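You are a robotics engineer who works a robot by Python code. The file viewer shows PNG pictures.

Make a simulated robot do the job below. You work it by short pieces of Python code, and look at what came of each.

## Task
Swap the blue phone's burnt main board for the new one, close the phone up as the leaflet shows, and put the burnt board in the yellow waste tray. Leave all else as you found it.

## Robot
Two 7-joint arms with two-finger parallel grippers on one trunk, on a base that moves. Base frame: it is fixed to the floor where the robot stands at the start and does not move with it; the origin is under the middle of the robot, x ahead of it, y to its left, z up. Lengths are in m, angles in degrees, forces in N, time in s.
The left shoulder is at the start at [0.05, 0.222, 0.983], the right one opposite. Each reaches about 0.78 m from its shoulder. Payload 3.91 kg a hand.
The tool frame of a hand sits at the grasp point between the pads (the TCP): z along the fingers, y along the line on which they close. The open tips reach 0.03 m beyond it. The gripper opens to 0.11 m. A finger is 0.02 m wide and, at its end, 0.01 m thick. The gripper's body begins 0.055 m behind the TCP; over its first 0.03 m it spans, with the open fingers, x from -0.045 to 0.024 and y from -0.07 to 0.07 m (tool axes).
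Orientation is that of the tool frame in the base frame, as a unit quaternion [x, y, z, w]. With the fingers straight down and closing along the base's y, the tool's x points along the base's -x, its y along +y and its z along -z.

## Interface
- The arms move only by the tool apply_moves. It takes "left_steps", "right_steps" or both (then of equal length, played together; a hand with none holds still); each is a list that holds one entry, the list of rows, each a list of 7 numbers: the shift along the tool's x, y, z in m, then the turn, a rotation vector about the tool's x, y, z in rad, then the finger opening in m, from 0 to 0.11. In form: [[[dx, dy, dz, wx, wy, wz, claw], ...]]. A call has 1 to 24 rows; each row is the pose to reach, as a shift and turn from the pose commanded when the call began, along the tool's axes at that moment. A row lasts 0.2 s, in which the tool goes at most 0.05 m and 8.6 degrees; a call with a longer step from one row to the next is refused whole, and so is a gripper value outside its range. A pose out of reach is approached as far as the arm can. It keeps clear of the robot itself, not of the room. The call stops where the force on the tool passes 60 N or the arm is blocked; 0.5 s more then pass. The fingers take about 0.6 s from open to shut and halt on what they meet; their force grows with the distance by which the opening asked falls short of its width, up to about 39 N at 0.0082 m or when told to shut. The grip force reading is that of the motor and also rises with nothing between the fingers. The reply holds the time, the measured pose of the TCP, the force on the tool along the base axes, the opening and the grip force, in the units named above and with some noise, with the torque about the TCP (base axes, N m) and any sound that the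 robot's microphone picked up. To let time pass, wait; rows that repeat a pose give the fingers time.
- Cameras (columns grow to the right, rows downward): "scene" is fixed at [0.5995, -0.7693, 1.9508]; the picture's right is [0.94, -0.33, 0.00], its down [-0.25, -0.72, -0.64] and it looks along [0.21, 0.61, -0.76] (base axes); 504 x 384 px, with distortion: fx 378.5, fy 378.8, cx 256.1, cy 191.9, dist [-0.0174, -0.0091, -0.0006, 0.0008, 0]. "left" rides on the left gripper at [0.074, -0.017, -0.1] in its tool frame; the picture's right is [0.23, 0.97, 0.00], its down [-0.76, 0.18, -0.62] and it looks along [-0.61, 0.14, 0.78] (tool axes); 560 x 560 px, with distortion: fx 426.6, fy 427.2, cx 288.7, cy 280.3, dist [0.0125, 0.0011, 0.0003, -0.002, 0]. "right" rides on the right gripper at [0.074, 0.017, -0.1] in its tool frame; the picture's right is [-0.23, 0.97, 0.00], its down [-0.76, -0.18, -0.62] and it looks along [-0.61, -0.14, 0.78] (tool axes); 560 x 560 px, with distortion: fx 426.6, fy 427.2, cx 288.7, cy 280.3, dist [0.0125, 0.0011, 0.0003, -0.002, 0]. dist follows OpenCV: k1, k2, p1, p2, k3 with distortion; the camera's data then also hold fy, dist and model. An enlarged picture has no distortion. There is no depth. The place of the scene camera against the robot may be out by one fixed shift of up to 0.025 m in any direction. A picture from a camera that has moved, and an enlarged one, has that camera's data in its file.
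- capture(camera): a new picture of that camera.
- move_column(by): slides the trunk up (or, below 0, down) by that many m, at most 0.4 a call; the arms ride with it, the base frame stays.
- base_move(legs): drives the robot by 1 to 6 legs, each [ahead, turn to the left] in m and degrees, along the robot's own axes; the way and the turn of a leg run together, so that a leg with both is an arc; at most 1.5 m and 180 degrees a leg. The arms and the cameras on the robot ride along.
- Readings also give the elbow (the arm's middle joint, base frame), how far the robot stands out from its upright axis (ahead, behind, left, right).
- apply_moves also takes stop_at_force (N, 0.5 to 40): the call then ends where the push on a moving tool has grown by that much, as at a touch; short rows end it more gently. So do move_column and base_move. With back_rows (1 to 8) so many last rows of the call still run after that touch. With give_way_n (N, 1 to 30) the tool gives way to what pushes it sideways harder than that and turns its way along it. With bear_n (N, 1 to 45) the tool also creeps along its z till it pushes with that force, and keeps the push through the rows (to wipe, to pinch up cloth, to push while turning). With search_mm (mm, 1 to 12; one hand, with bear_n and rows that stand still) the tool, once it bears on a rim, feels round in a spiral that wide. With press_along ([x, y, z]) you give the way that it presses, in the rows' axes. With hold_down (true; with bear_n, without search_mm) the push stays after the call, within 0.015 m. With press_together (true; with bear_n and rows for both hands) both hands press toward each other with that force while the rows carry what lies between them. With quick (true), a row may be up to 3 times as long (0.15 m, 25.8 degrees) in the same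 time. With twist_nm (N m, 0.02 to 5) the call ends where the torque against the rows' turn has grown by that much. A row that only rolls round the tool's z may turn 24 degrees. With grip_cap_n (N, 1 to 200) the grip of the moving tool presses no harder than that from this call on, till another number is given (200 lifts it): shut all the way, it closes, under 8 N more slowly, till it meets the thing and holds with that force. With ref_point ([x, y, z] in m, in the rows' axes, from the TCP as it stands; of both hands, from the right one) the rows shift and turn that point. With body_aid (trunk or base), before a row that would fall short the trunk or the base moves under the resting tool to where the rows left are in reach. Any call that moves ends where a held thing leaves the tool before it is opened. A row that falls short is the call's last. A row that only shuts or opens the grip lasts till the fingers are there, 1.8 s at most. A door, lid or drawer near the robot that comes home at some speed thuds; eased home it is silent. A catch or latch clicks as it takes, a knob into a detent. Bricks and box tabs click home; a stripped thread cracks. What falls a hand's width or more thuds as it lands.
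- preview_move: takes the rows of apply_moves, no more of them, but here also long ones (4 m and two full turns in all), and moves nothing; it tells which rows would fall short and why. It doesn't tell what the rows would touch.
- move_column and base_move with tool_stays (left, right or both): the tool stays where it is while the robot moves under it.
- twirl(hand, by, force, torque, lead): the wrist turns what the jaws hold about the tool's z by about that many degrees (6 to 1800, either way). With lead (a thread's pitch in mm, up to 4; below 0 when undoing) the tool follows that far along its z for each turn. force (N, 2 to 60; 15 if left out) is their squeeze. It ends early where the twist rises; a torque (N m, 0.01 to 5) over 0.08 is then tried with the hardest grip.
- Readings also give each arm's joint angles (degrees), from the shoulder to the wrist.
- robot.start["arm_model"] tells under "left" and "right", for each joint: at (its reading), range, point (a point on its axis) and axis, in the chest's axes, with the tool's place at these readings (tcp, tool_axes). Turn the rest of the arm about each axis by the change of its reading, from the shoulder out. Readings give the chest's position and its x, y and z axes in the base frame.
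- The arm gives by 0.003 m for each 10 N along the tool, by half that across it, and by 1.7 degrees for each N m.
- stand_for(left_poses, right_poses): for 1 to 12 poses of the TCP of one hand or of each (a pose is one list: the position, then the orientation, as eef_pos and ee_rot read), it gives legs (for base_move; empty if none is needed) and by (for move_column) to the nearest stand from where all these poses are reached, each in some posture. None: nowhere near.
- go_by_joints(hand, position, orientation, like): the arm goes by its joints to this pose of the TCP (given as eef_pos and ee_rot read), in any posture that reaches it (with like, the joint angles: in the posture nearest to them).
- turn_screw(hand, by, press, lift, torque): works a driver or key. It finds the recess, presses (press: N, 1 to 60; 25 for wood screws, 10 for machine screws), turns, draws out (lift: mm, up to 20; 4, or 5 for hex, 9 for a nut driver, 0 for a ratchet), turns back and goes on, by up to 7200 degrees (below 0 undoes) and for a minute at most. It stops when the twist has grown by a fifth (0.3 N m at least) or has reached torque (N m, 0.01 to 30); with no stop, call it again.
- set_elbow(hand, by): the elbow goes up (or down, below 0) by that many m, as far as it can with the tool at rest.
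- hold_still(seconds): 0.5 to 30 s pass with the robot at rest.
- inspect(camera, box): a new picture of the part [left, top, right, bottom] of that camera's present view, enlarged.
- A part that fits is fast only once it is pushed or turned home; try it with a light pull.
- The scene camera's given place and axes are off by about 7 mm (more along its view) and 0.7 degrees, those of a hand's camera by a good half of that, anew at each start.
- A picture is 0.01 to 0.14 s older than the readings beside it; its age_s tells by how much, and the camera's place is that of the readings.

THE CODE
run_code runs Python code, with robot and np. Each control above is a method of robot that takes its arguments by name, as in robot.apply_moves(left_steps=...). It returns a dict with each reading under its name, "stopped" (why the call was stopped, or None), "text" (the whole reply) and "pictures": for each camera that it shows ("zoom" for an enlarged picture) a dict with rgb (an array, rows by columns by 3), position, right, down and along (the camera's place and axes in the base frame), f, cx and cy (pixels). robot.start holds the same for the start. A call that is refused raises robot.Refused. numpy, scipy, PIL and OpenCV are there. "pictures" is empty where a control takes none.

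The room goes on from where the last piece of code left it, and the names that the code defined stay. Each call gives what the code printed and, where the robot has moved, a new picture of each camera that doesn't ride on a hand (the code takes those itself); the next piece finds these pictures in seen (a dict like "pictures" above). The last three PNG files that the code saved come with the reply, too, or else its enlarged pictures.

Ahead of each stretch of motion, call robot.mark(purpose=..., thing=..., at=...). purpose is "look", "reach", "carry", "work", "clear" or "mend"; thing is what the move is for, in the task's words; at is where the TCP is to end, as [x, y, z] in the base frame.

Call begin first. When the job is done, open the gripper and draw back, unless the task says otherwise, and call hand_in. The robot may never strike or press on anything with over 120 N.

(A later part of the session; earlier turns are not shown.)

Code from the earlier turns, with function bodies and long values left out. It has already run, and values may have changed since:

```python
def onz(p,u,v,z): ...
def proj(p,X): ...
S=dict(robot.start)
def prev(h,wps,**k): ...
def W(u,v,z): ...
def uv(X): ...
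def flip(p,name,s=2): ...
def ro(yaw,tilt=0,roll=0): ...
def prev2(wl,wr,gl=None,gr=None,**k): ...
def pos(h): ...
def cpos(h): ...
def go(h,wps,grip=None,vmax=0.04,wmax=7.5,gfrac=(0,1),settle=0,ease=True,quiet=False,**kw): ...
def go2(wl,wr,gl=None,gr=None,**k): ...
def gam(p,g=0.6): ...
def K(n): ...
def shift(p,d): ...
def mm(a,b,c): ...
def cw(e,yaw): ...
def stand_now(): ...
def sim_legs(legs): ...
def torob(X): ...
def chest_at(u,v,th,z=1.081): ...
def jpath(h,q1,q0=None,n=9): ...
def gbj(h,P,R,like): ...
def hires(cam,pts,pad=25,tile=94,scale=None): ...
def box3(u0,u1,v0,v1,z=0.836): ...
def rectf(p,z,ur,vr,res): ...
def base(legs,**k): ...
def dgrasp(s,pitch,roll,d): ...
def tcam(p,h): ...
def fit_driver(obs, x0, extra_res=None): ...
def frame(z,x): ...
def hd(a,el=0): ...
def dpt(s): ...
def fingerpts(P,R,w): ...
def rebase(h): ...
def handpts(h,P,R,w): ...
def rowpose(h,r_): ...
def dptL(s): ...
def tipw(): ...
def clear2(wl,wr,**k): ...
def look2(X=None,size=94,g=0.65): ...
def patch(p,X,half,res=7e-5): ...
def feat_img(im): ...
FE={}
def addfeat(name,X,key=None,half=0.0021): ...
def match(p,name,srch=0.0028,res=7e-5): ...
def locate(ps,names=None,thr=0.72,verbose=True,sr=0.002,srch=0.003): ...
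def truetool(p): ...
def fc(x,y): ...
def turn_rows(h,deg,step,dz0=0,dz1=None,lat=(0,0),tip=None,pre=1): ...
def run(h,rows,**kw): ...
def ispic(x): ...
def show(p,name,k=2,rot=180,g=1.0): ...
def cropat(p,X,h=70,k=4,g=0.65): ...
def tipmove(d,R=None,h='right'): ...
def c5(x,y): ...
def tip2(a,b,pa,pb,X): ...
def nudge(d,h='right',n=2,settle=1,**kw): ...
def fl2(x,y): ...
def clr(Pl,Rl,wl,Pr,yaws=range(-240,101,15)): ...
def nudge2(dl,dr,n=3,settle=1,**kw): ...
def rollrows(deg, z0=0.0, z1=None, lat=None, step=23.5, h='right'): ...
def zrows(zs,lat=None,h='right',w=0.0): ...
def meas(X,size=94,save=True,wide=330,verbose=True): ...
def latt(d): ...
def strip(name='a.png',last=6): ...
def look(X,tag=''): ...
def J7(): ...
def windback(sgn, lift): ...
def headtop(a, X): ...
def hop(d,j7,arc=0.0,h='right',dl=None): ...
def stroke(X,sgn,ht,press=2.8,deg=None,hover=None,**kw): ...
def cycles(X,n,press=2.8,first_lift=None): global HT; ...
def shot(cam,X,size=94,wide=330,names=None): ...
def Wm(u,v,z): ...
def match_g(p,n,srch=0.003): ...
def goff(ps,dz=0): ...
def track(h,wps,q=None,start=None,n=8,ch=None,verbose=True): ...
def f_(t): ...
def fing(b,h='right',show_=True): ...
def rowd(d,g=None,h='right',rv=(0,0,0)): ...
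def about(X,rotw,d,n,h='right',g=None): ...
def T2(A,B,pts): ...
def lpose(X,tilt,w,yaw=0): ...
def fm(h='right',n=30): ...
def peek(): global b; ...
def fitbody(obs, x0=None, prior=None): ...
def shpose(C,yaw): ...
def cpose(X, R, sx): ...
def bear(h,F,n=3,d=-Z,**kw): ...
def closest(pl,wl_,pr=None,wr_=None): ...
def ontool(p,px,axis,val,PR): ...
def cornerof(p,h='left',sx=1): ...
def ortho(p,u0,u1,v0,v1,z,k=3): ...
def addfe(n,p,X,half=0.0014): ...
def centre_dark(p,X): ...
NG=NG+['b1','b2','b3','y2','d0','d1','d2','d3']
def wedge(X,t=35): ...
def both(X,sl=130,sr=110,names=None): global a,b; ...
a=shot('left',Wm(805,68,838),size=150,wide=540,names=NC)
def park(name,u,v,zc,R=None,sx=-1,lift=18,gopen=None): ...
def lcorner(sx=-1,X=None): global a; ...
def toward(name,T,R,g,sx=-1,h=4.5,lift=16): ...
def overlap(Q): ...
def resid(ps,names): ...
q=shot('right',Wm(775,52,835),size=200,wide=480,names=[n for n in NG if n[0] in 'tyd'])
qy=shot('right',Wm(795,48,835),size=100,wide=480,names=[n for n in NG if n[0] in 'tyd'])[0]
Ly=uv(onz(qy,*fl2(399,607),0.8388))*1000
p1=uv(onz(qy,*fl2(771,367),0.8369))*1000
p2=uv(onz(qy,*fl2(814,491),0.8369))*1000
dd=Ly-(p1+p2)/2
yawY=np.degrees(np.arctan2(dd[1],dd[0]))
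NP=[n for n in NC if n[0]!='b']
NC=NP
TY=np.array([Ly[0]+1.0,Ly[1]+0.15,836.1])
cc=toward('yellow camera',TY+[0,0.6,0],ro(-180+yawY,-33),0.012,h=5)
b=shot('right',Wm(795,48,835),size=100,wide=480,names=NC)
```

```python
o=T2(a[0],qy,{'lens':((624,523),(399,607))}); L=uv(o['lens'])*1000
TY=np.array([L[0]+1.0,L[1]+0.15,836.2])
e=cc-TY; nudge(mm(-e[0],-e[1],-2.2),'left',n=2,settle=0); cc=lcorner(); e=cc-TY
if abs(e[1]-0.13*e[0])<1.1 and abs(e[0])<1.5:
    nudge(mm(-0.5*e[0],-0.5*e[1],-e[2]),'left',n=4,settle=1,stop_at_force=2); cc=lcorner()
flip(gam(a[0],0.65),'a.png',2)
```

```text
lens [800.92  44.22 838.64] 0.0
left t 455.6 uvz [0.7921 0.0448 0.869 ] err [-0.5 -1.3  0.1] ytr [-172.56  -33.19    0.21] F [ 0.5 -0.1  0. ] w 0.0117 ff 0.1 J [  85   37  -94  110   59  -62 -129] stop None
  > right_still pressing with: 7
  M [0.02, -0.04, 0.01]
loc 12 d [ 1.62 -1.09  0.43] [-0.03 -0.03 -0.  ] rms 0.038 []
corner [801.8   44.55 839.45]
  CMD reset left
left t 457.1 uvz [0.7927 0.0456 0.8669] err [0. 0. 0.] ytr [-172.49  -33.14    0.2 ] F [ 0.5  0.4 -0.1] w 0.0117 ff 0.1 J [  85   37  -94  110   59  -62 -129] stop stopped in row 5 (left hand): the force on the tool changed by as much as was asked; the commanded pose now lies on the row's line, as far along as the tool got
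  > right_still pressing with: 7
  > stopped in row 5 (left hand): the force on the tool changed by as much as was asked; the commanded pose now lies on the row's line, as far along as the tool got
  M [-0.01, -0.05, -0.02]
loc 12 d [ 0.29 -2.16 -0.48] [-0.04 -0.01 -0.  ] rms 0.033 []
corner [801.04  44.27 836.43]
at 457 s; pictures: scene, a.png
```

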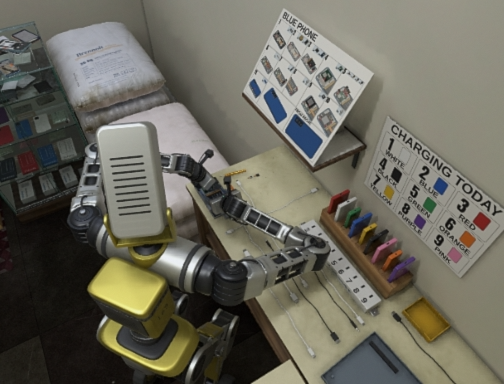

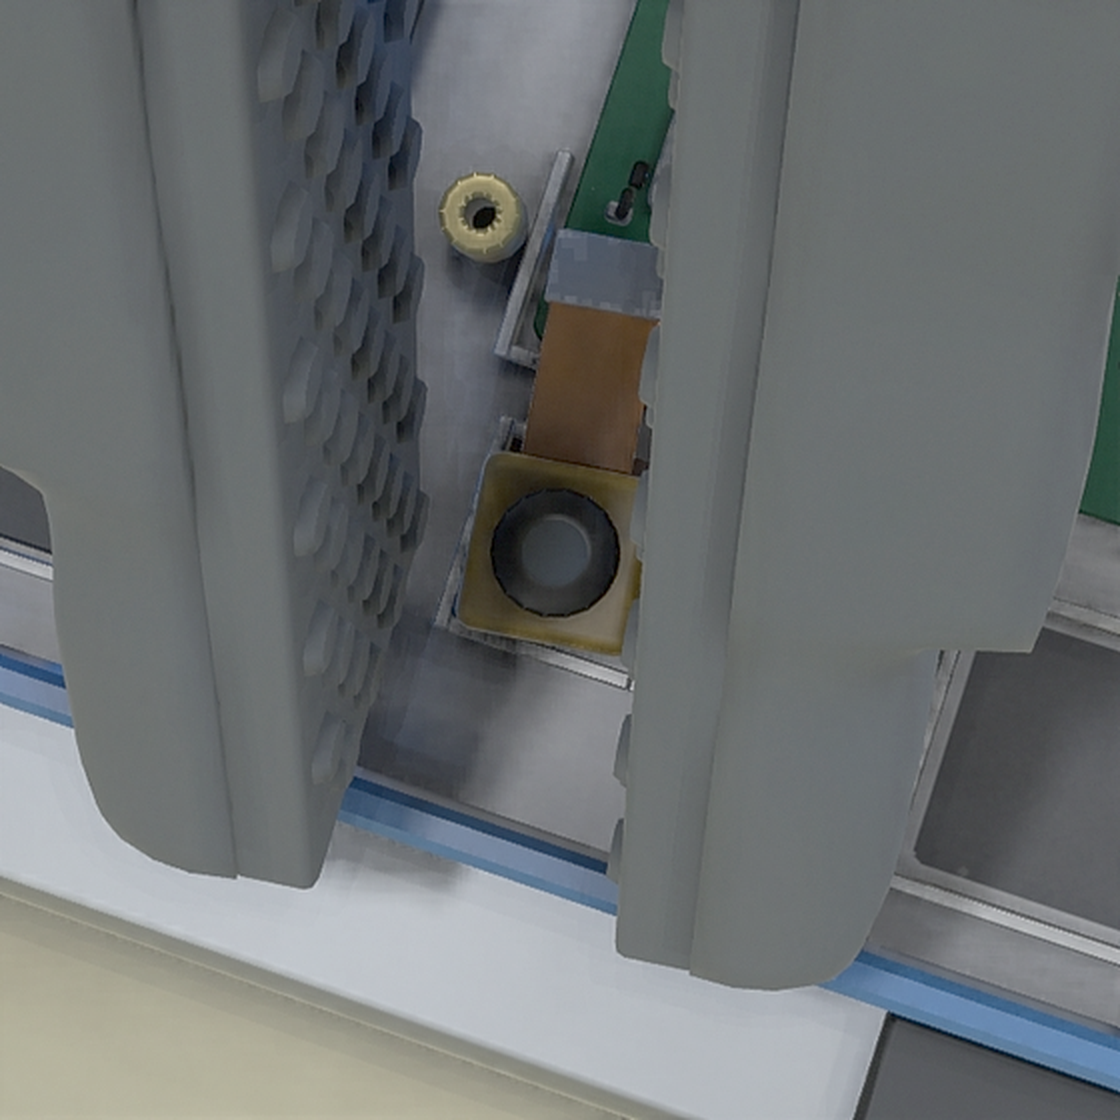

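```python
run('left',[rowd(np.zeros(3),0.0087,'left')]+[rowd(np.zeros(3),0.0057,'left')]*3)
if 0.0072<S['left_grip_width']<0.0088:
    park('yellow camera',925,35,822.2,R=ro(-178,-33),gopen=0.0145)
q=shot('right',Wm(780,60,835),size=200,wide=480,names=NC); flip(gam(q[0],0.65),'b.png',2); resid(q,['b1','b2','b3','e0','c0'])
```

```text
left t 458.7 uvz [0.7932 0.0447 0.8655] err [ 0.4 -0.9 -1.4] ytr [-172.6   -33.3     0.11] F [-0.8  0.4  0.3] w 0.0077 ff 7.0 J [  85   37  -94  110   58  -62 -129] stop None
  > left_mean force: [0.18, -0.13, 0.2]
  > right_mean force: [0.13, -0.05, 7.63]
  > right_still pressing with: 7
  M [0.0, 0.01, -0.01]
6 every row is in reach
left t 460.3 uvz [0.9172 0.0354 0.8567] err [0.2 0.7 1. ] ytr [-177.91  -32.8     0.12] F [-0.1  0.3 -1.2] w 0.0077 ff 6.8 J [  84   15  -92   75   69  -56 -149] stop None
  > right_still pressing with: 7
  CMD reset left
left t 461.7 uvz [0.9158 0.0337 0.852 ] err [0. 0. 0.] ytr [-177.98  -32.92    0.1 ] F [0.3 0.2 0.7] w 0.0077 ff 7.1 J [  83   15  -92   75   68  -56 -149] stop stopped in row 5 (left hand): the force on the tool changed by as much as was asked; the commanded pose now lies on the row's line, as far along as the tool got
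  > right_still pressing with: 7
  > stopped in row 5 (left hand): the force on the tool changed by as much as was asked; the commanded pose now lies on the row's line, as far along as the tool got
  M [0.03, 0.02, -0.01]
off [-1.2 -1.  -0.2]
left t 462.3 uvz [0.9173 0.0338 0.8531] err [1.5 0.1 1.1] ytr [-177.9   -32.89    0.1 ] F [-0.4 -0.1  0.1] w 0.0153 ff 0.1 J [  83   15  -92   75   68  -56 -149] stop None
  > left_mean force: [-0.17, -0.26, 0.23]
  > right_mean force: [0.61, -0.1, 6.32]
  > right_still pressing with: 7
  M [0.03, 0.03, 0.01]
loc 39 d [ 0.16 -1.95  0.1 ] [ 0.05 -0.07  0.06] rms 0.058 []
b1 [[0.16, -0.55], [0.04, -0.42]]; b2 [[0.06, -0.48], [-0.05, -0.39]]; b3 [[0.07, -0.48], [-0.02, -0.37]]; e0 [[0.0, -0.12], [-0.11, 0.06]]; c0 [[-0.02, -0.15], [-0.11, 0.05]];
at 462 s; pictures: scene, a.png, b.png
```

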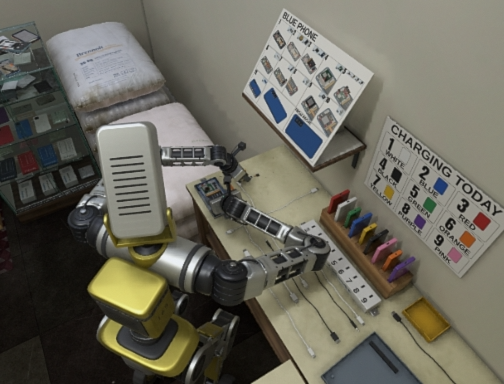

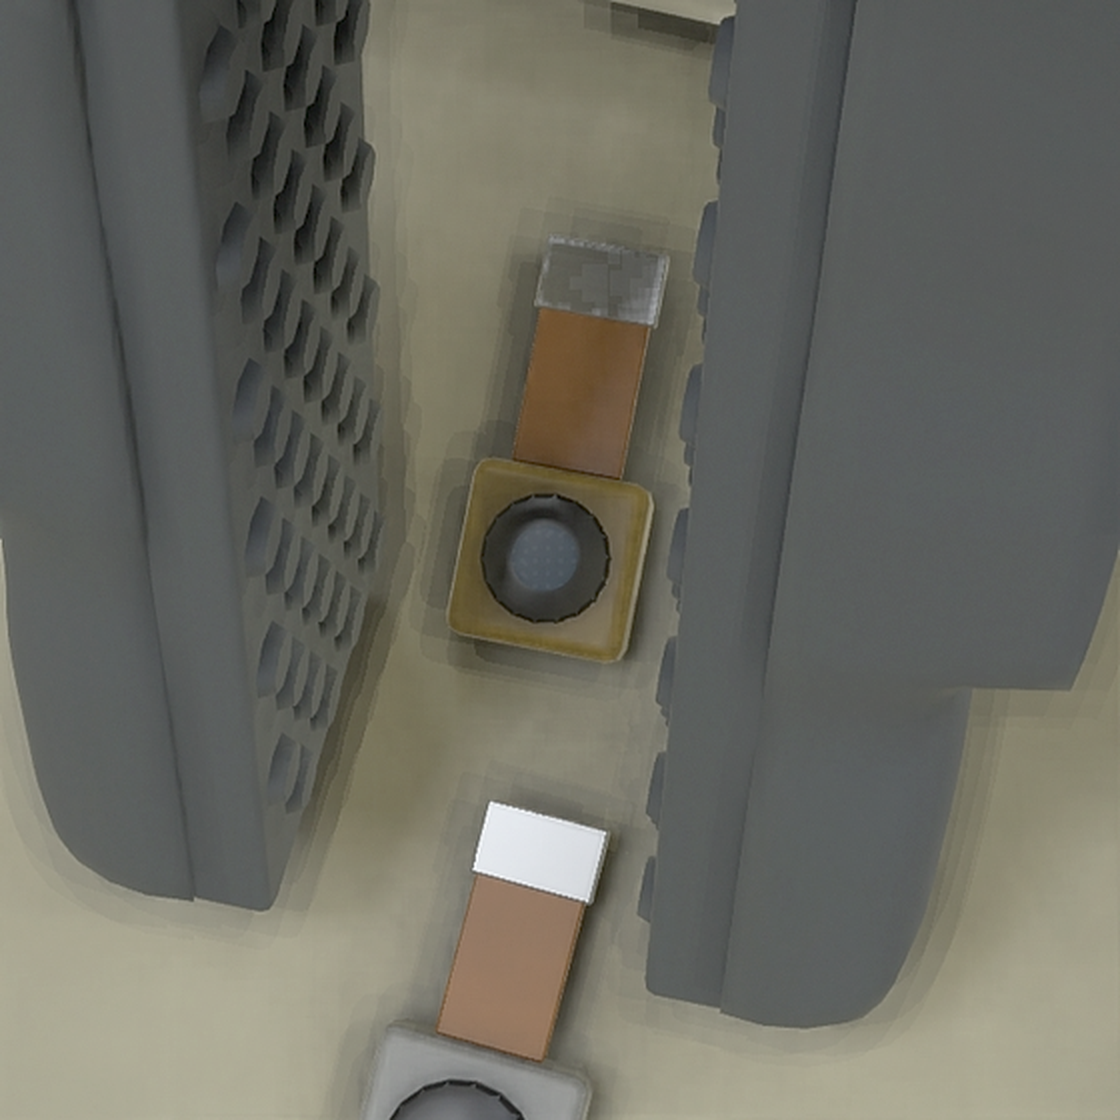

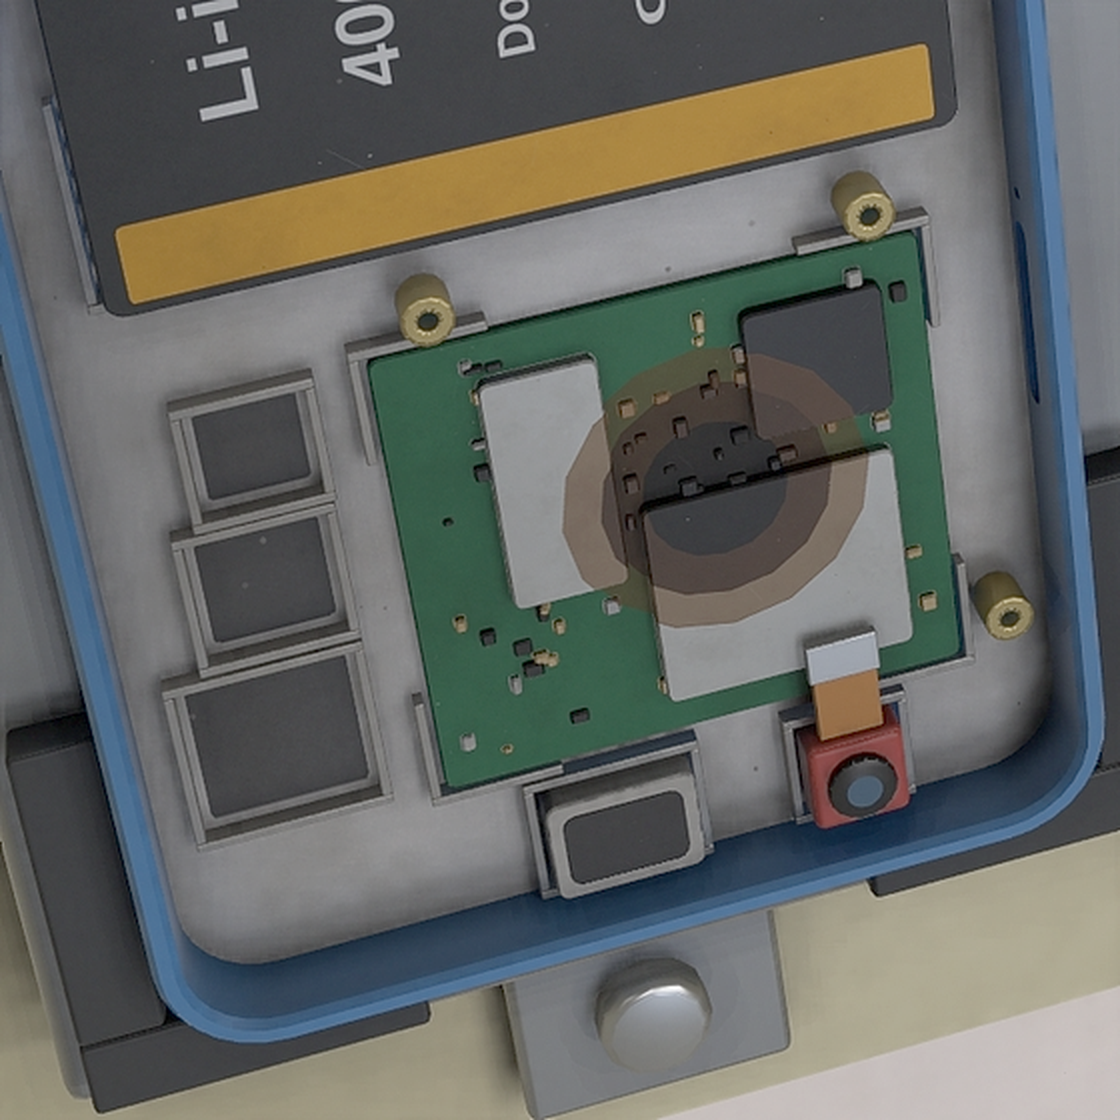

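```python
RR=ro(-89.67,15,4); TR=np.array([759.5,86.3,835.6])
rebase('left'); p0=pos('left'); P=cpose(Wm(*TR),RR,1)[0]
wl=[(p0+mm(0,0,12),None,0.012),(W(0.87,0.055,0.885),ro(-155,-20)),(W(0.79,0.085,0.89),ro(-110,7,2)),(P+mm(0,0,16),RR),(P+mm(0,0,5),RR,0.012)]
clear2(wl,[(cpos('right'),None)],gl=0.0105); r=prev('left',wl); assert 'every row is in reach' in r['text']
robot.mark(purpose='reach',thing='red front camera on the burnt board',at=[float(x) for x in P])
go('left',wl,grip=0.0104,gfrac=(0.25,0.6)); cc=lcorner(1); fing(a[0],'left'); flip(gam(a[0],0.65),'a.png',2)
b=shot('right',Wm(760,82,837),size=100,wide=480,names=NC); flip(gam(b[0],0.65),'b.png',2)
```

```text
[(0.019, 0.83), (0.024, 0.839), (0.027, 0.846), (0.031, 0.851), (0.033, 0.854), (0.038, 0.854), (0.046, 0.855), (0.051, 0.857), (0.052, 0.858), (0.055, 0.859), (0.054, 0.859), (0.052, 0.858), (0.05, 0.856), (0.047, 0.852), (0.042, 0.846), (0.037, 0.839)]
16 every row is in reach
left t 466.0 uvz [0.7564 0.0858 0.8692] err [-0.9  1.2 -2.3] ytr [-89.76  14.92   4.09] F [-0.8 -0.2  0.3] w 0.0113 ff 0.1 J [ 82  34 -82  85  97 -85 -77] stop None
  > right_still pressing with: 7
loc 8 d [ 0.12 -0.61  2.03] [-0.03 -0.02 -0.01] rms 0.057 []
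corner [758.77  86.88 840.35]
pad corners [[764.4, 86.9, 840.76], [764.12, 68.26, 845.72], [753.13, 86.86, 839.95], [752.85, 68.22, 844.91]] mid [758.63  77.56 842.84]
loc 30 d [ 0.28 -1.98  0.  ] [0.03 0.02 0.07] rms 0.09 ['e1', 'e3', 'c1', 'e3', 'c1']
at 466 s; pictures: scene, a.png, b.png
```

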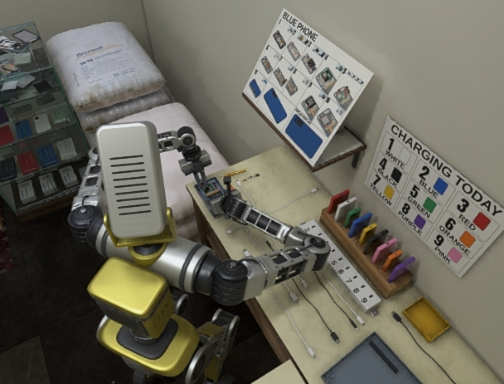

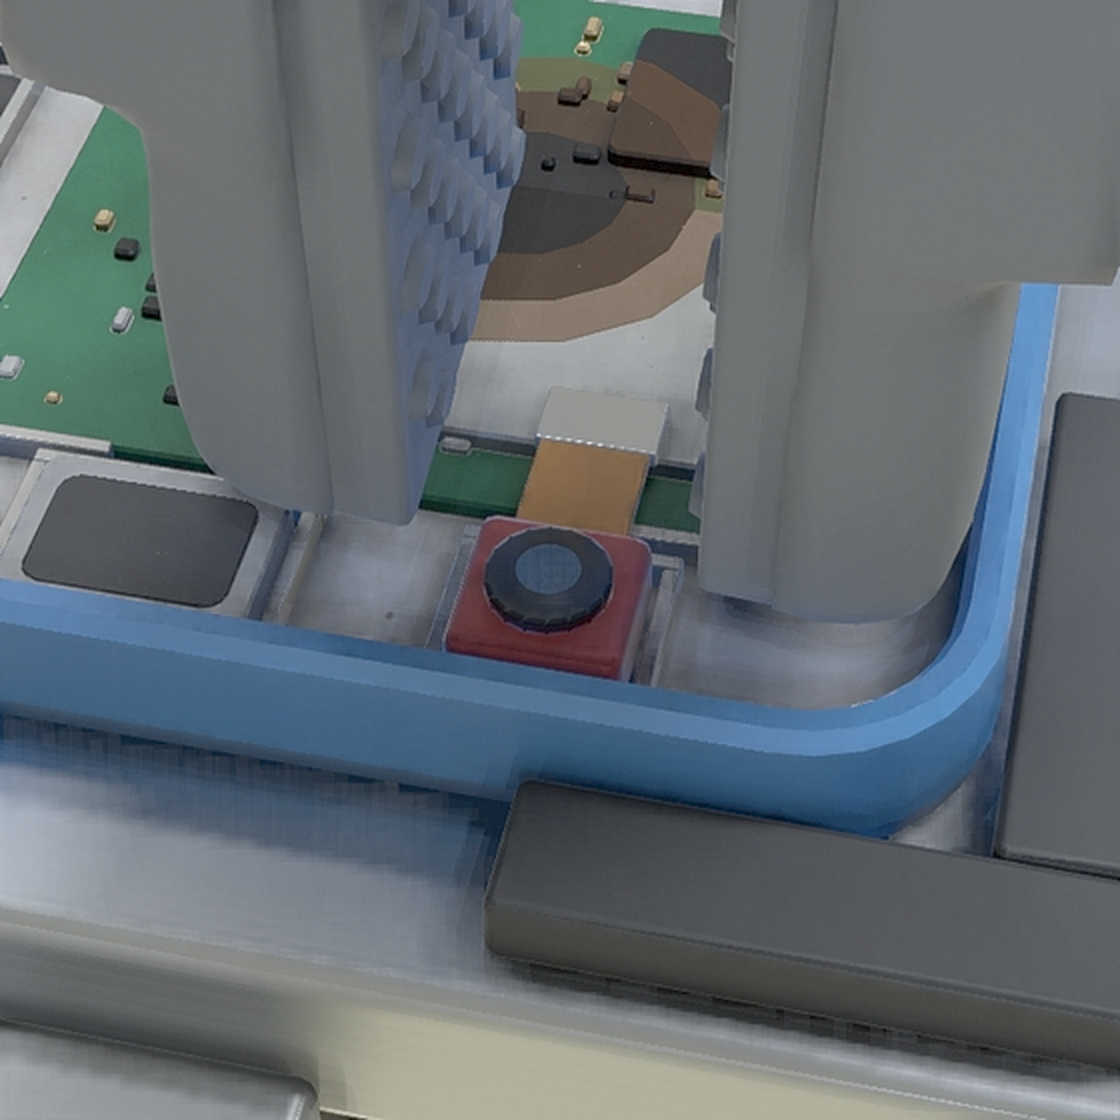

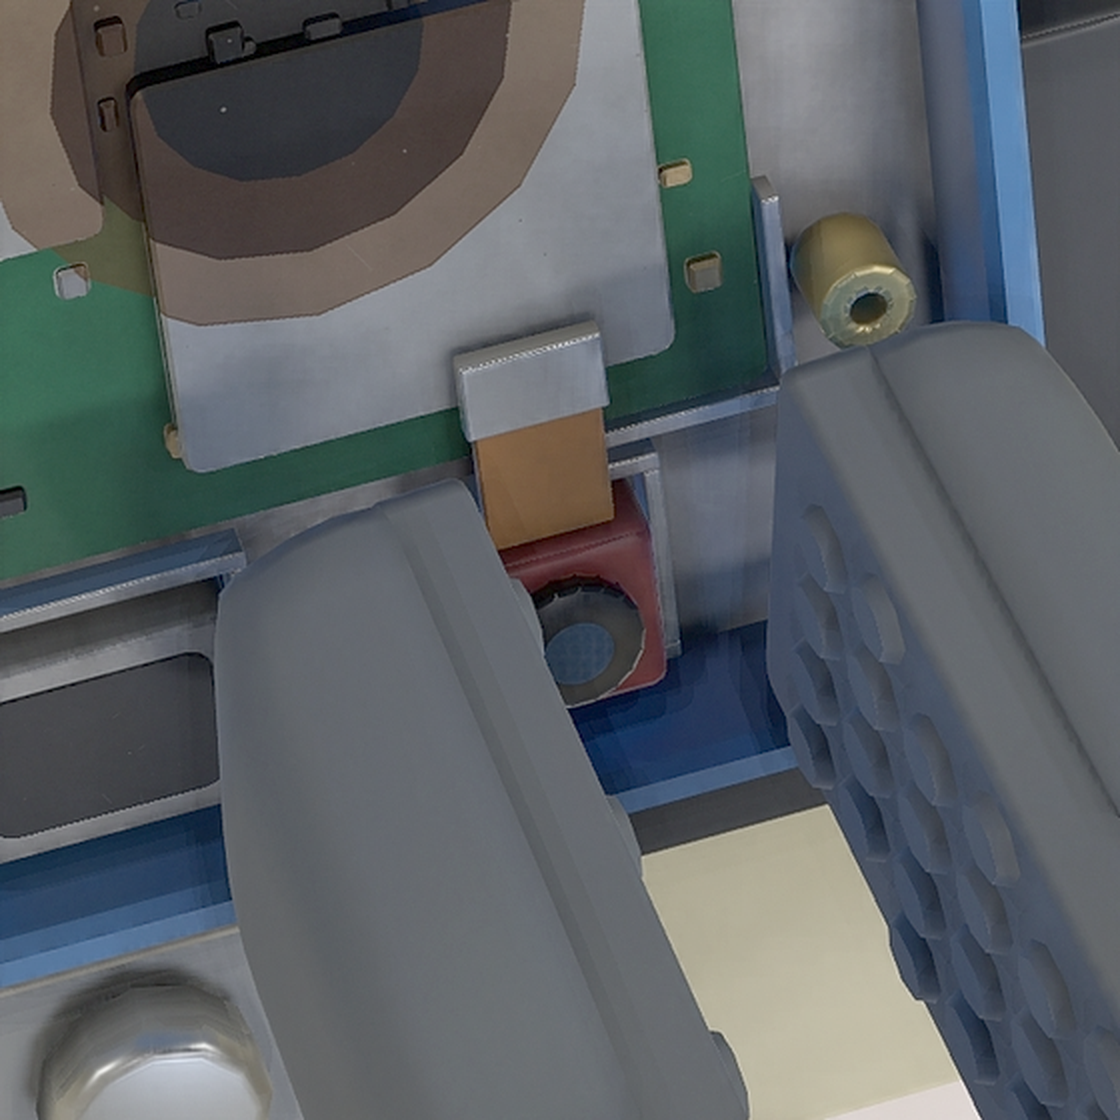

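```python
e=cc-TR
nudge(mm(-e[0],-e[1]-0.3,-e[2]+0.2),'left',n=5,settle=1,stop_at_force=2); cc=lcorner(1); fing(a[0],'left'); flip(gam(a[0],0.65),'a.png',2)
```

```text
left t 467.3 uvz [0.7584 0.0848 0.8656] err [ 0.3  1.  -1.4] ytr [-89.84  14.9    4.08] F [-0.9 -0.4  0.7] w 0.0113 ff 0.3 J [ 81  34 -82  85  96 -85 -78] stop None
  > right_still pressing with: 7
  M [-0.02, -0.01, 0.01]
loc 6 d [-0.62 -0.8   0.54] [-0.02  0.01 -0.01] rms 0.047 []
corner [759.92  85.66 835.24]
pad corners [[765.56, 85.67, 835.64], [765.26, 67.03, 840.59], [754.29, 85.64, 834.83], [753.99, 67.0, 839.79]] mid [759.77  76.34 837.71]
at 467 s; pictures: scene, a.png
```

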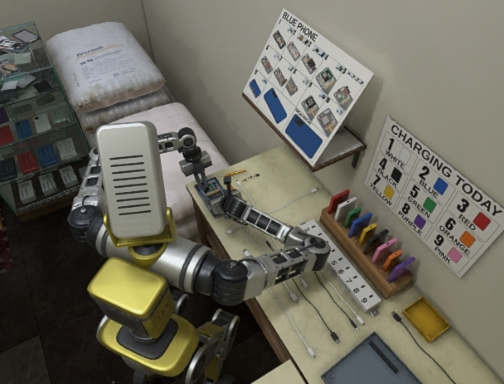

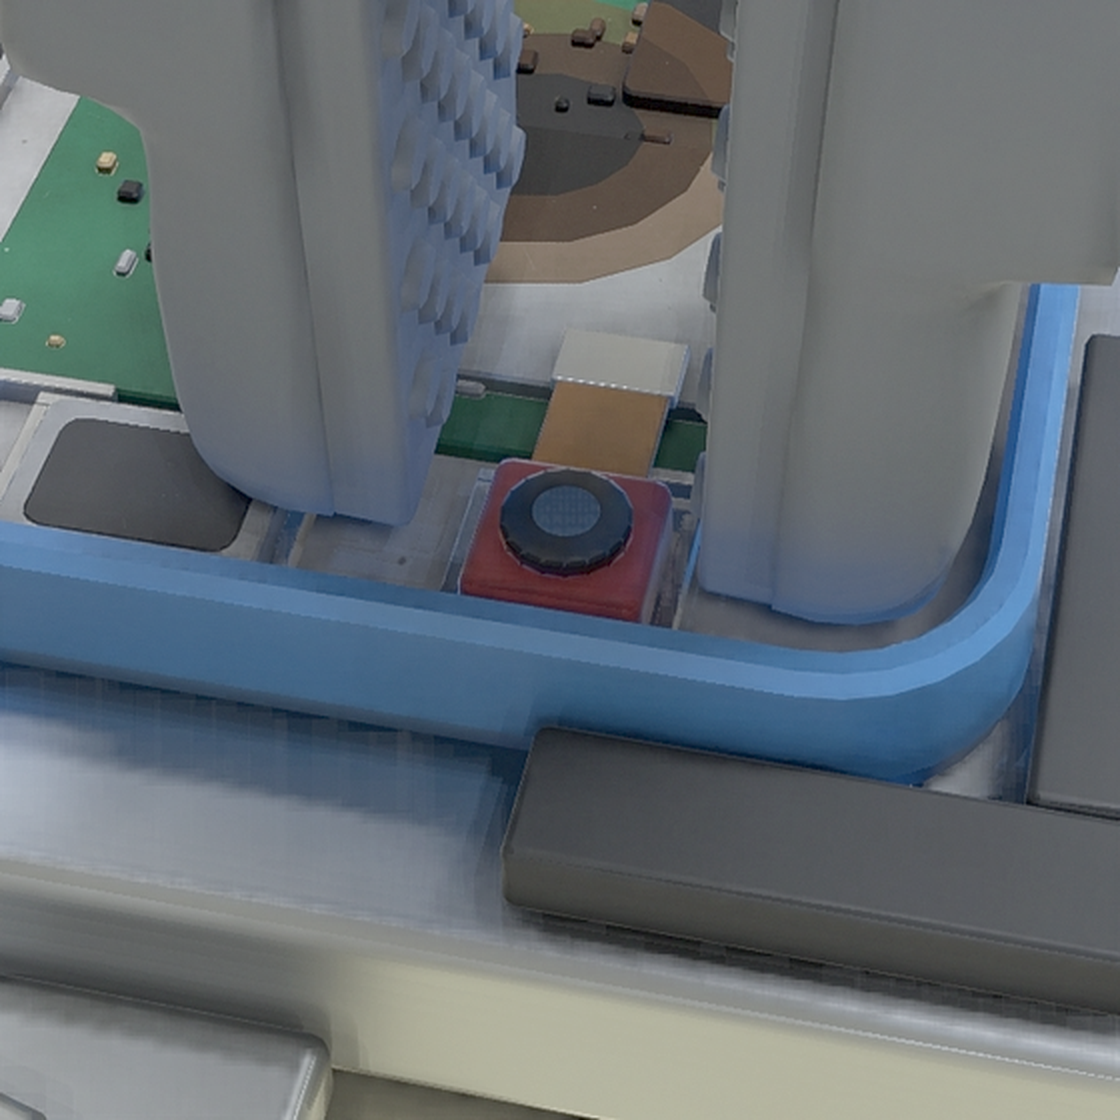

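```python
run('left',[rowd(np.zeros(3),0.0083,'left')]+[rowd(np.zeros(3),0.0051,'left')]*3)
robot.mark(purpose='work',thing='red front camera, to unplug it',at=[float(x) for x in pos('left')+mm(0,0,6)])
nudge(mm(0,-0.3,5),'left',n=5,settle=0); cc=lcorner(1); flip(gam(a[0],0.65),'a.png',2)
```

```text
left t 468.5 uvz [0.7582 0.0851 0.8657] err [ 0.2  1.4 -1.3] ytr [-89.84  14.9    4.05] F [-2.1 -0.2  0.6] w 0.0073 ff 12.3 J [ 81  34 -82  85  96 -85 -78] stop None
  > left_mean force: [-0.39, -0.15, 0.04]
  > right_mean force: [-0.07, -0.07, 7.47]
  > right_still pressing with: 7
  M [-0.08, 0.05, 0.01]
left t 470.0 uvz [0.7585 0.0843 0.8712] err [ 0.4  0.9 -0.8] ytr [-89.97  14.84   4.07] F [-0.4 -0.   0.5] w 0.0073 ff 12.6 J [ 82  34 -82  85  96 -85 -77] stop None
  > right_still pressing with: 7
  > heard: pop
  M [0.01, 0.07, 0.0]
loc 8 d [-0.92 -0.14  0.31] [-0.03  0.02  0.01] rms 0.055 []
corner [759.75  85.92 840.6 ]
at 470 s; pictures: scene, a.png
```

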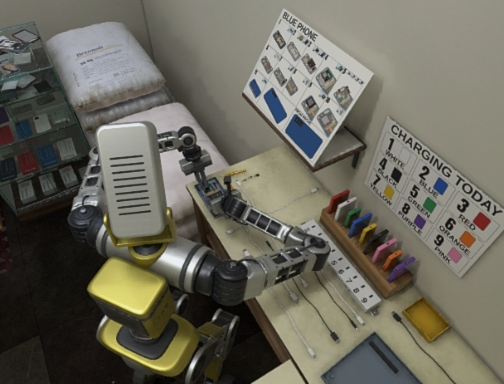

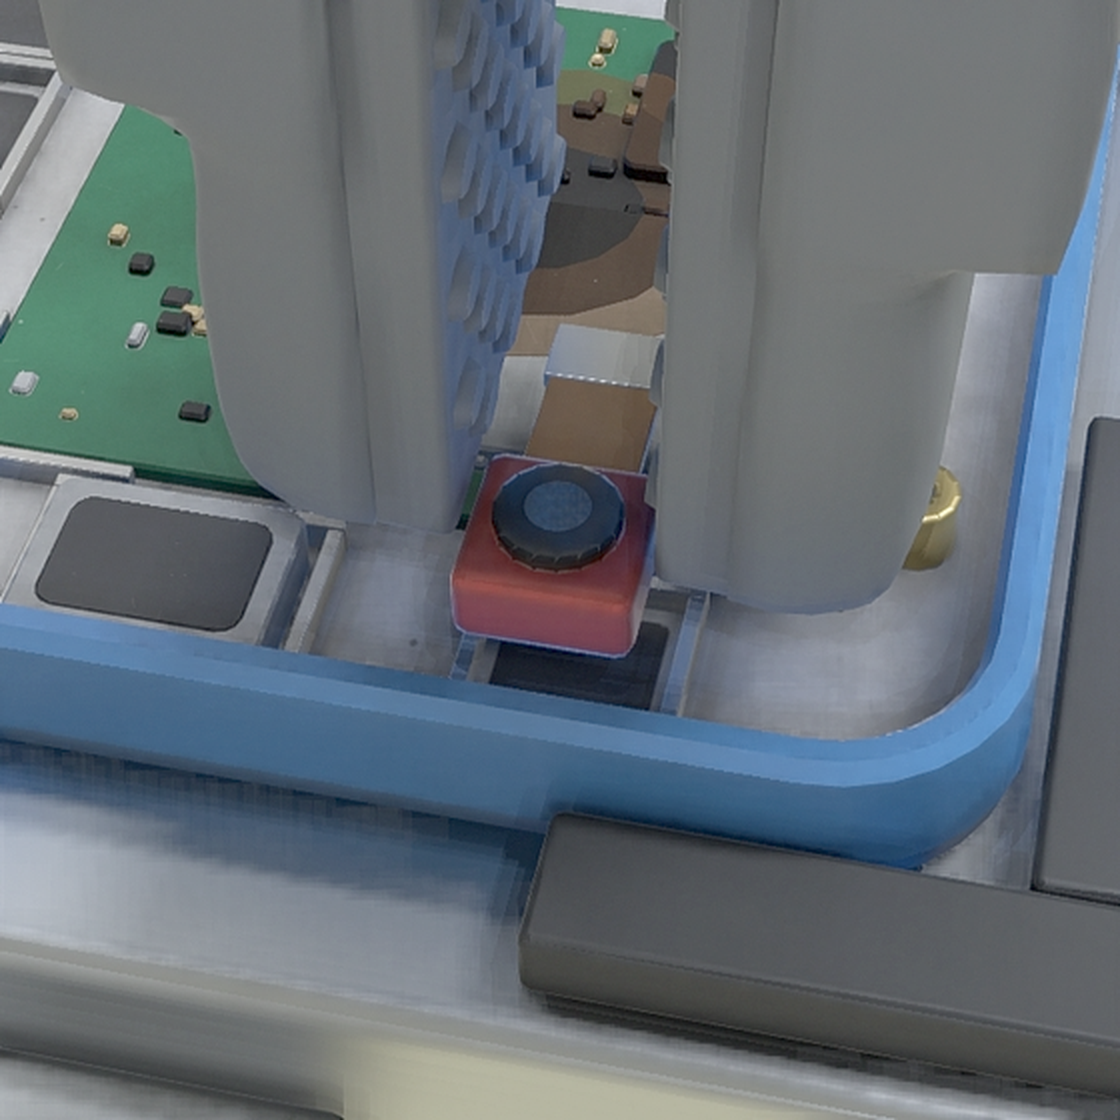

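```python
park('red front camera',853,78,822.3,R=ro(-89.67,15,1.0),sx=1,gopen=0.0135)
q=shot('right',Wm(772,58,835),size=190,wide=480,names=NC); flip(gam(q[0],0.65),'b.png',2); resid(q,['b1','b2','b3','e0','c0','c1'])
```

```text
5 every row is in reach
left t 471.3 uvz [0.8522 0.0779 0.8572] err [-0.3  1.6  0.4] ytr [-89.65  15.36   0.9 ] F [ 0.5 -0.2 -0.3] w 0.0073 ff 12.5 J [ 83  10 -82  48  96 -89 -89] stop None
  > right_still pressing with: 7
  CMD reset left
left t 472.8 uvz [0.8517 0.0766 0.8532] err [0. 0. 0.] ytr [-89.52  15.34   0.92] F [ 0.8 -0.5 -0.7] w 0.0073 ff 12.1 J [ 82  11 -82  49  95 -89 -89] stop stopped in row 5 (left hand): the force on the tool changed by as much as was asked; the commanded pose now lies on the row's line, as far along as the tool got
  > right_still pressing with: 7
  > stopped in row 5 (left hand): the force on the tool changed by as much as was asked; the commanded pose now lies on the row's line, as far along as the tool got
  M [0.0, 0.01, -0.04]
off [-0.7  0.3 -0.1]
left t 473.9 uvz [0.8526 0.0768 0.8536] err [0.8 0.2 0.4] ytr [-89.56  15.34   1.02] F [-0.2 -0.2 -0.6] w 0.0134 ff 0.0 J [ 82  10 -82  48  95 -89 -89] stop None
  > left_mean force: [0.02, 0.12, -0.26]
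  > right_mean force: [-0.07, 0.15, 7.2]
  > right_still pressing with: 7
  M [-0.02, 0.01, 0.04]
loc 38 d [ 1.63 -0.71 -0.82] [0.05 0.22 0.46] rms 0.104 ['c0', 'c1', 'c2', 'e1', 'y2', 'c1', 'c2']
b1 [[-0.31, -0.33], [-0.42, -0.22]]; b2 [[-0.19, -0.39], [-0.28, -0.24]]; b3 [[-0.13, -0.37], [-0.22, -0.26]]; e0 [[0.02, -0.06], [-0.04, 0.13]]; c0 [[0.03, -0.41], [-0.01, -0.19]]; c1 [[-0.02, -0.42], [-0.14, -0.23]];
at 474 s; pictures: scene, a.png, b.png
```

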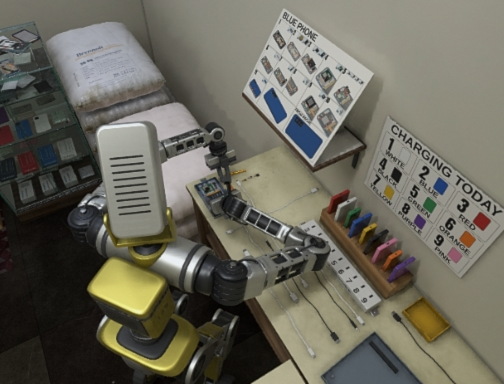

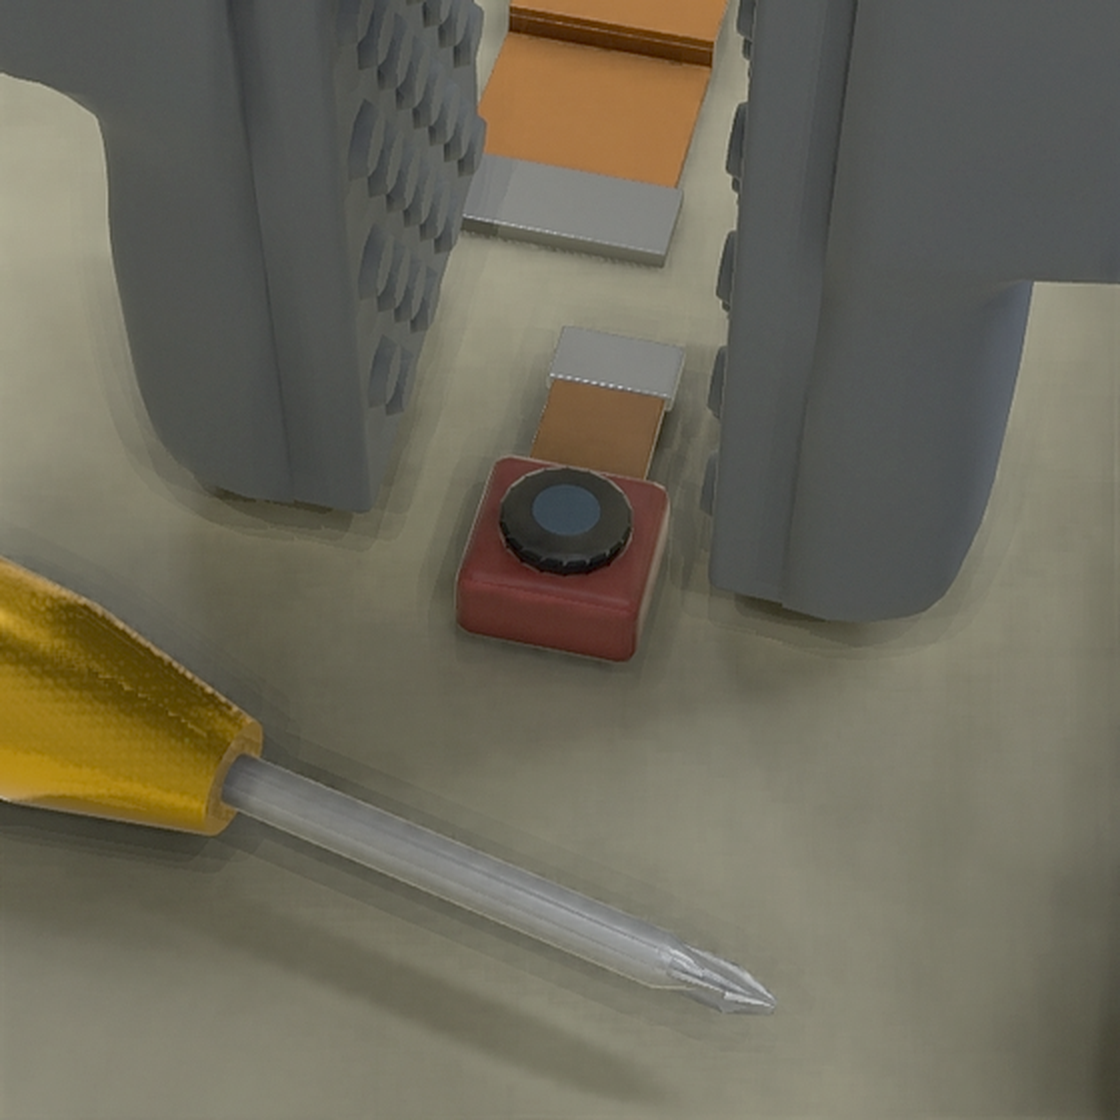

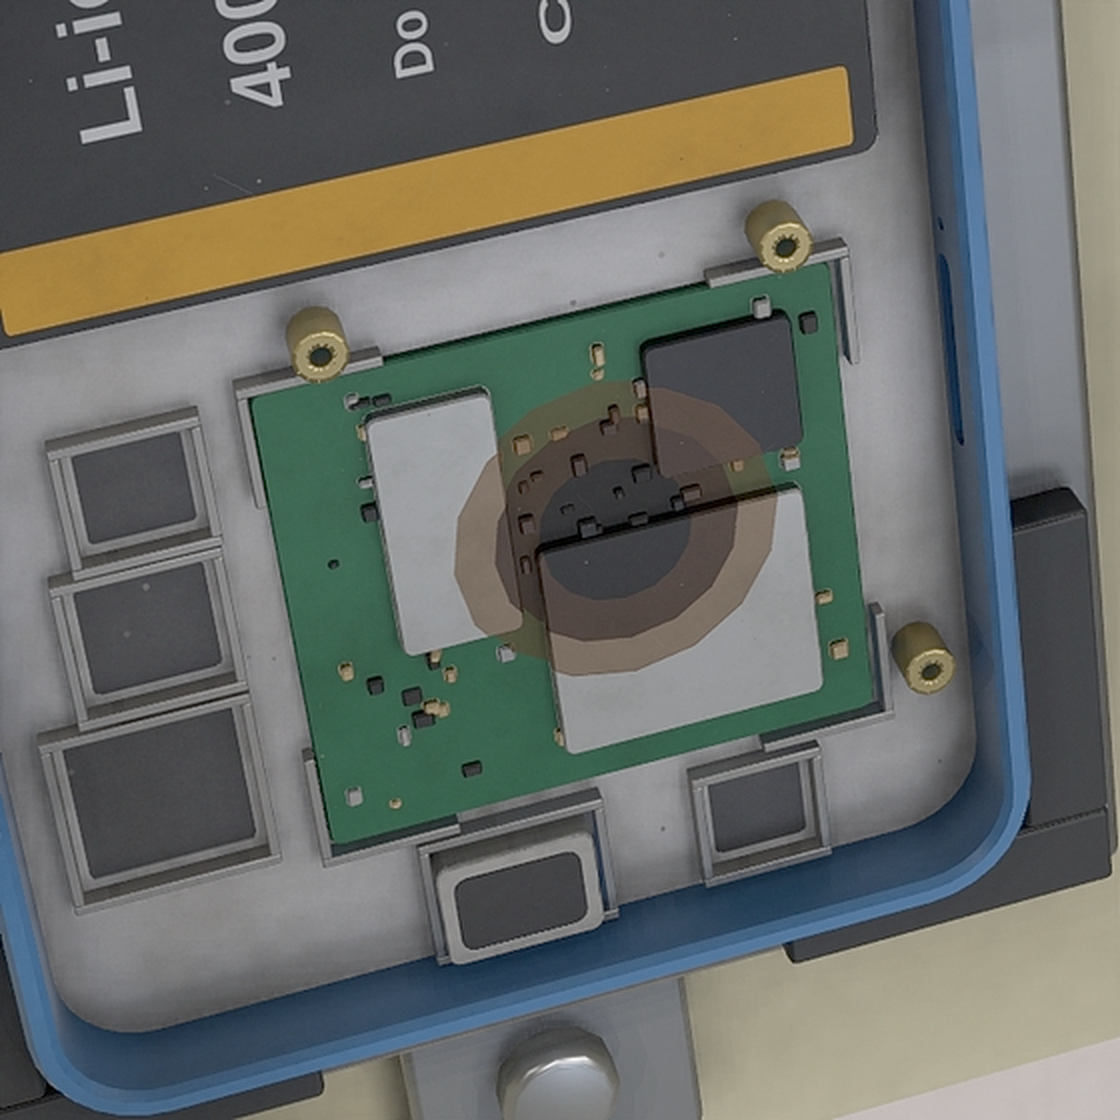

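```python
NB_=[n for n in NG if n[0] in 'tyd']
q=shot('right',Wm(770,36,835),size=100,wide=480,names=NB_); flip(gam(q[0],0.65),'b.png',2)
def prof(p,u,v0,v1,z):
    vs=np.arange(v0,v1,0.05); from scipy.ndimage import map_coordinates as mc
    o=[]
    for du in np.linspace(-2,2,21):
        P=proj(p,np.array([Wm(u+du,v,z) for v in vs])); o.append([mc(p['rgb'][...,c].astype(float),P[:,::-1].T,order=1) for c in range(3)])
    return vs,np.mean(o,0)
for z,v0,v1 in((836.6,27,32),(833.2,36.5,41)):
    vs,I=prof(q[0],768,v0,v1,z); print(z,[(round(v,1),tuple(int(x) for x in c)) for v,c in zip(vs[::4],I.T[::4])])
```

```text
loc 19 d [ 0.6  -0.49 -0.61] [-0.01 -0.14  0.3 ] rms 0.037 []
836.6 [(np.float64(27.0), (143, 99, 33)), (np.float64(27.2), (142, 99, 33)), (np.float64(27.4), (142, 99, 33)), (np.float64(27.6), (142, 99, 33)), (np.float64(27.8), (143, 102, 40)), (np.float64(28.0), (55, 42, 23)), (np.float64(28.2), (34, 35, 38)), (np.float64(28.4), (34, 35, 38)), (np.float64(28.6), (35, 36, 38)), (np.float64(28.8), (51, 52, 55)), (np.float64(29.0), (108, 109, 113)), (np.float64(29.2), (112, 113, 117)), (np.float64(29.4), (115, 116, 121)), (np.float64(29.6), (117, 117, 122)), (np.float64(29.8), (121, 121, 126)), (np.float64(30.0), (121, 122, 127)), (np.float64(30.2), (123, 124, 129)), (np.float64(30.4), (125, 126, 131)), (np.float64(30.6), (126, 126, 131)), (np.float64(30.8), (126, 127, 131)), (np.float64(31.0), (127, 128, 132)), (np.float64(31.2), (128, 129, 133)), (np.float64(31.4), (129, 130, 134)), (np.float64(31.6), (130, 130, 134)), (np.float64(31.8), (130, 131, 135))]
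833.2 [(np.float64(36.5), (129, 129, 134)), (np.float64(36.7), (129, 129, 133)), (np.float64(36.9), (128, 128, 133)), (np.float64(37.1), (126, 127, 131)), (np.float64(37.3), (120, 121, 125)), (np.float64(37.5), (113, 114, 118)), (np.float64(37.7), (102, 102, 106)), (np.float64(37.9), (86, 86, 89)), (np.float64(38.1), (52, 56, 54)), (np.float64(38.3), (9, 19, 13)), (np.float64(38.5), (7, 20, 12)), (np.float64(38.7), (25, 50, 36)), (np.float64(38.9), (25, 55, 39)), (np.float64(39.1), (32, 66, 48)), (np.float64(39.3), (32, 66, 48)), (np.float64(39.5), (32, 66, 48)), (np.float64(39.7), (32, 66, 48)), (np.float64(39.9), (31, 66, 48)), (np.float64(40.1), (31, 66, 48)), (np.float64(40.3), (31, 66, 48)), (np.float64(40.5), (31, 66, 48)), (np.float64(40.7), (31, 65, 47)), (np.float64(40.9), (30, 64, 46))]
at 474 s; pictures: b.png
```

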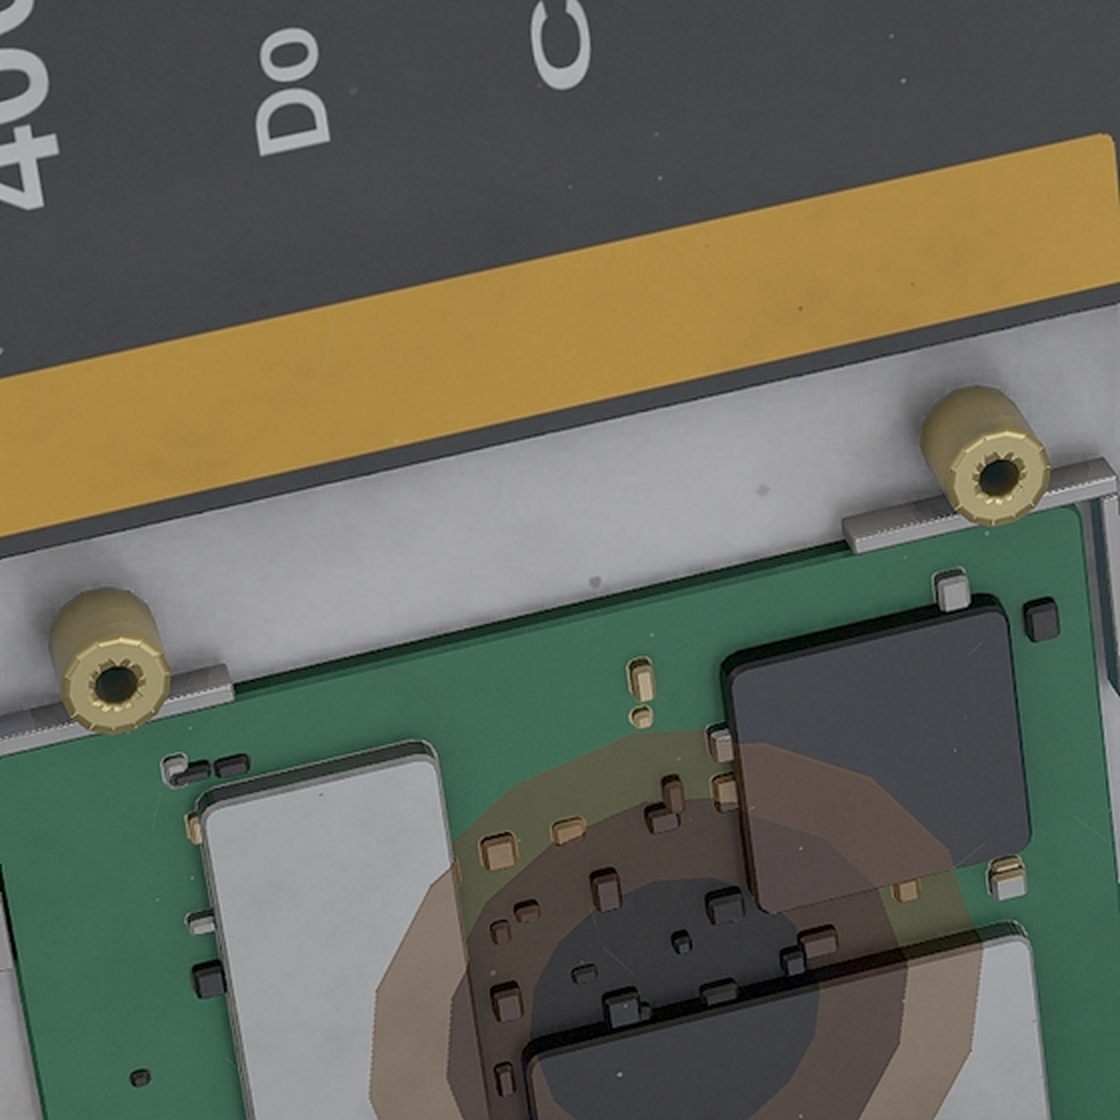

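```python
RA=ro(-89.67,-63); TA=np.array([770.5,37.2,833.5])   # FP corner; true corner is 0.3 further, 0.6 lower
PA=cpose(Wm(*TA),RA,-1)[0]
RB=ro(-89.67,18); PB=cpose(Wm(770.5,60,856),RB,1)[0]
rebase('left'); rebase('right'); pl=pos('left'); pr=pos('right')
wl=[(pl+mm(0,0,14),None,0.012),(pl+mm(-25,-3,34),None,0.02),(PB+mm(8,4,6),RB,0.025),(PB,RB,0.01)]
wr=[(pr+mm(0,0,5),None,0.006),(PA+mm(2,-14,11),RA,0.012),(PA+mm(0,-1.5,6.5),RA,0.008)]
clear2(wl,wr,gl=0.05,gr=0.002,gfrac=(0.25,0.9)); r=prev2(wl,wr); assert 'every row is in reach' in r['text']
robot.mark(purpose='reach',thing='burnt main board, its edge beside the battery',at=[float(x) for x in PA])
go2(wl,wr,gl=0.05,gr=0.002,gfrac=(0.25,0.9),settle=1)
def look2(X=Wm(770,42,835),sl=170,sr=200):
    global a,b
    a=shot('left',X,size=sl,wide=540,names=NB_); b=shot('right',X,size=sr,wide=540,names=NB_)
    flip(gam(a[0],0.65),'a.png',2); flip(gam(b[0],0.65),'b.png',2)
    ca=cornerof(b[0],'right',-1); cb=cornerof(a[0],'left',1); print('right corner',ca.round(2),'left corner',cb.round(2)); return ca,cb
ca,cb=look2()
```

```text
[(0.058, 0.83), (0.048, 0.846), (0.028, 0.857), (0.013, 0.861), (0.013, 0.86), (0.014, 0.855)]
6 every row is in reach
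left t 475.3 uvz [0.7681 0.0605 0.8864] err [-2.4  0.6 -0.7] ytr [-89.41  17.9   -0.28] F [ 1.3  0.4 -1.1] w 0.0505 ff 0.0 J [ 82  29 -80  80 100 -91 -74] stop None
right t 475.3 uvz [0.7705 0.0141 0.857 ] err [-0.1  0.3 -5. ] ytr [-89.23 -62.15   0.07] F [-0.4  0.1  0.4] w 0.0001 ff 28.6 J [  60   32  -82  112 -154   38   43] stop None
loc 13 d [ 0.43 -2.03 -0.79] [-0.04 -0.09  0.12] rms 0.049 []
loc 9 d [-0.42 -1.54 -0.01] [-0.03  0.02  0.02] rms 0.03 []
right corner [769.75  34.06 834.65] left corner [768.74  58.55 854.65]
at 475 s; pictures: scene, a.png, b.png
```

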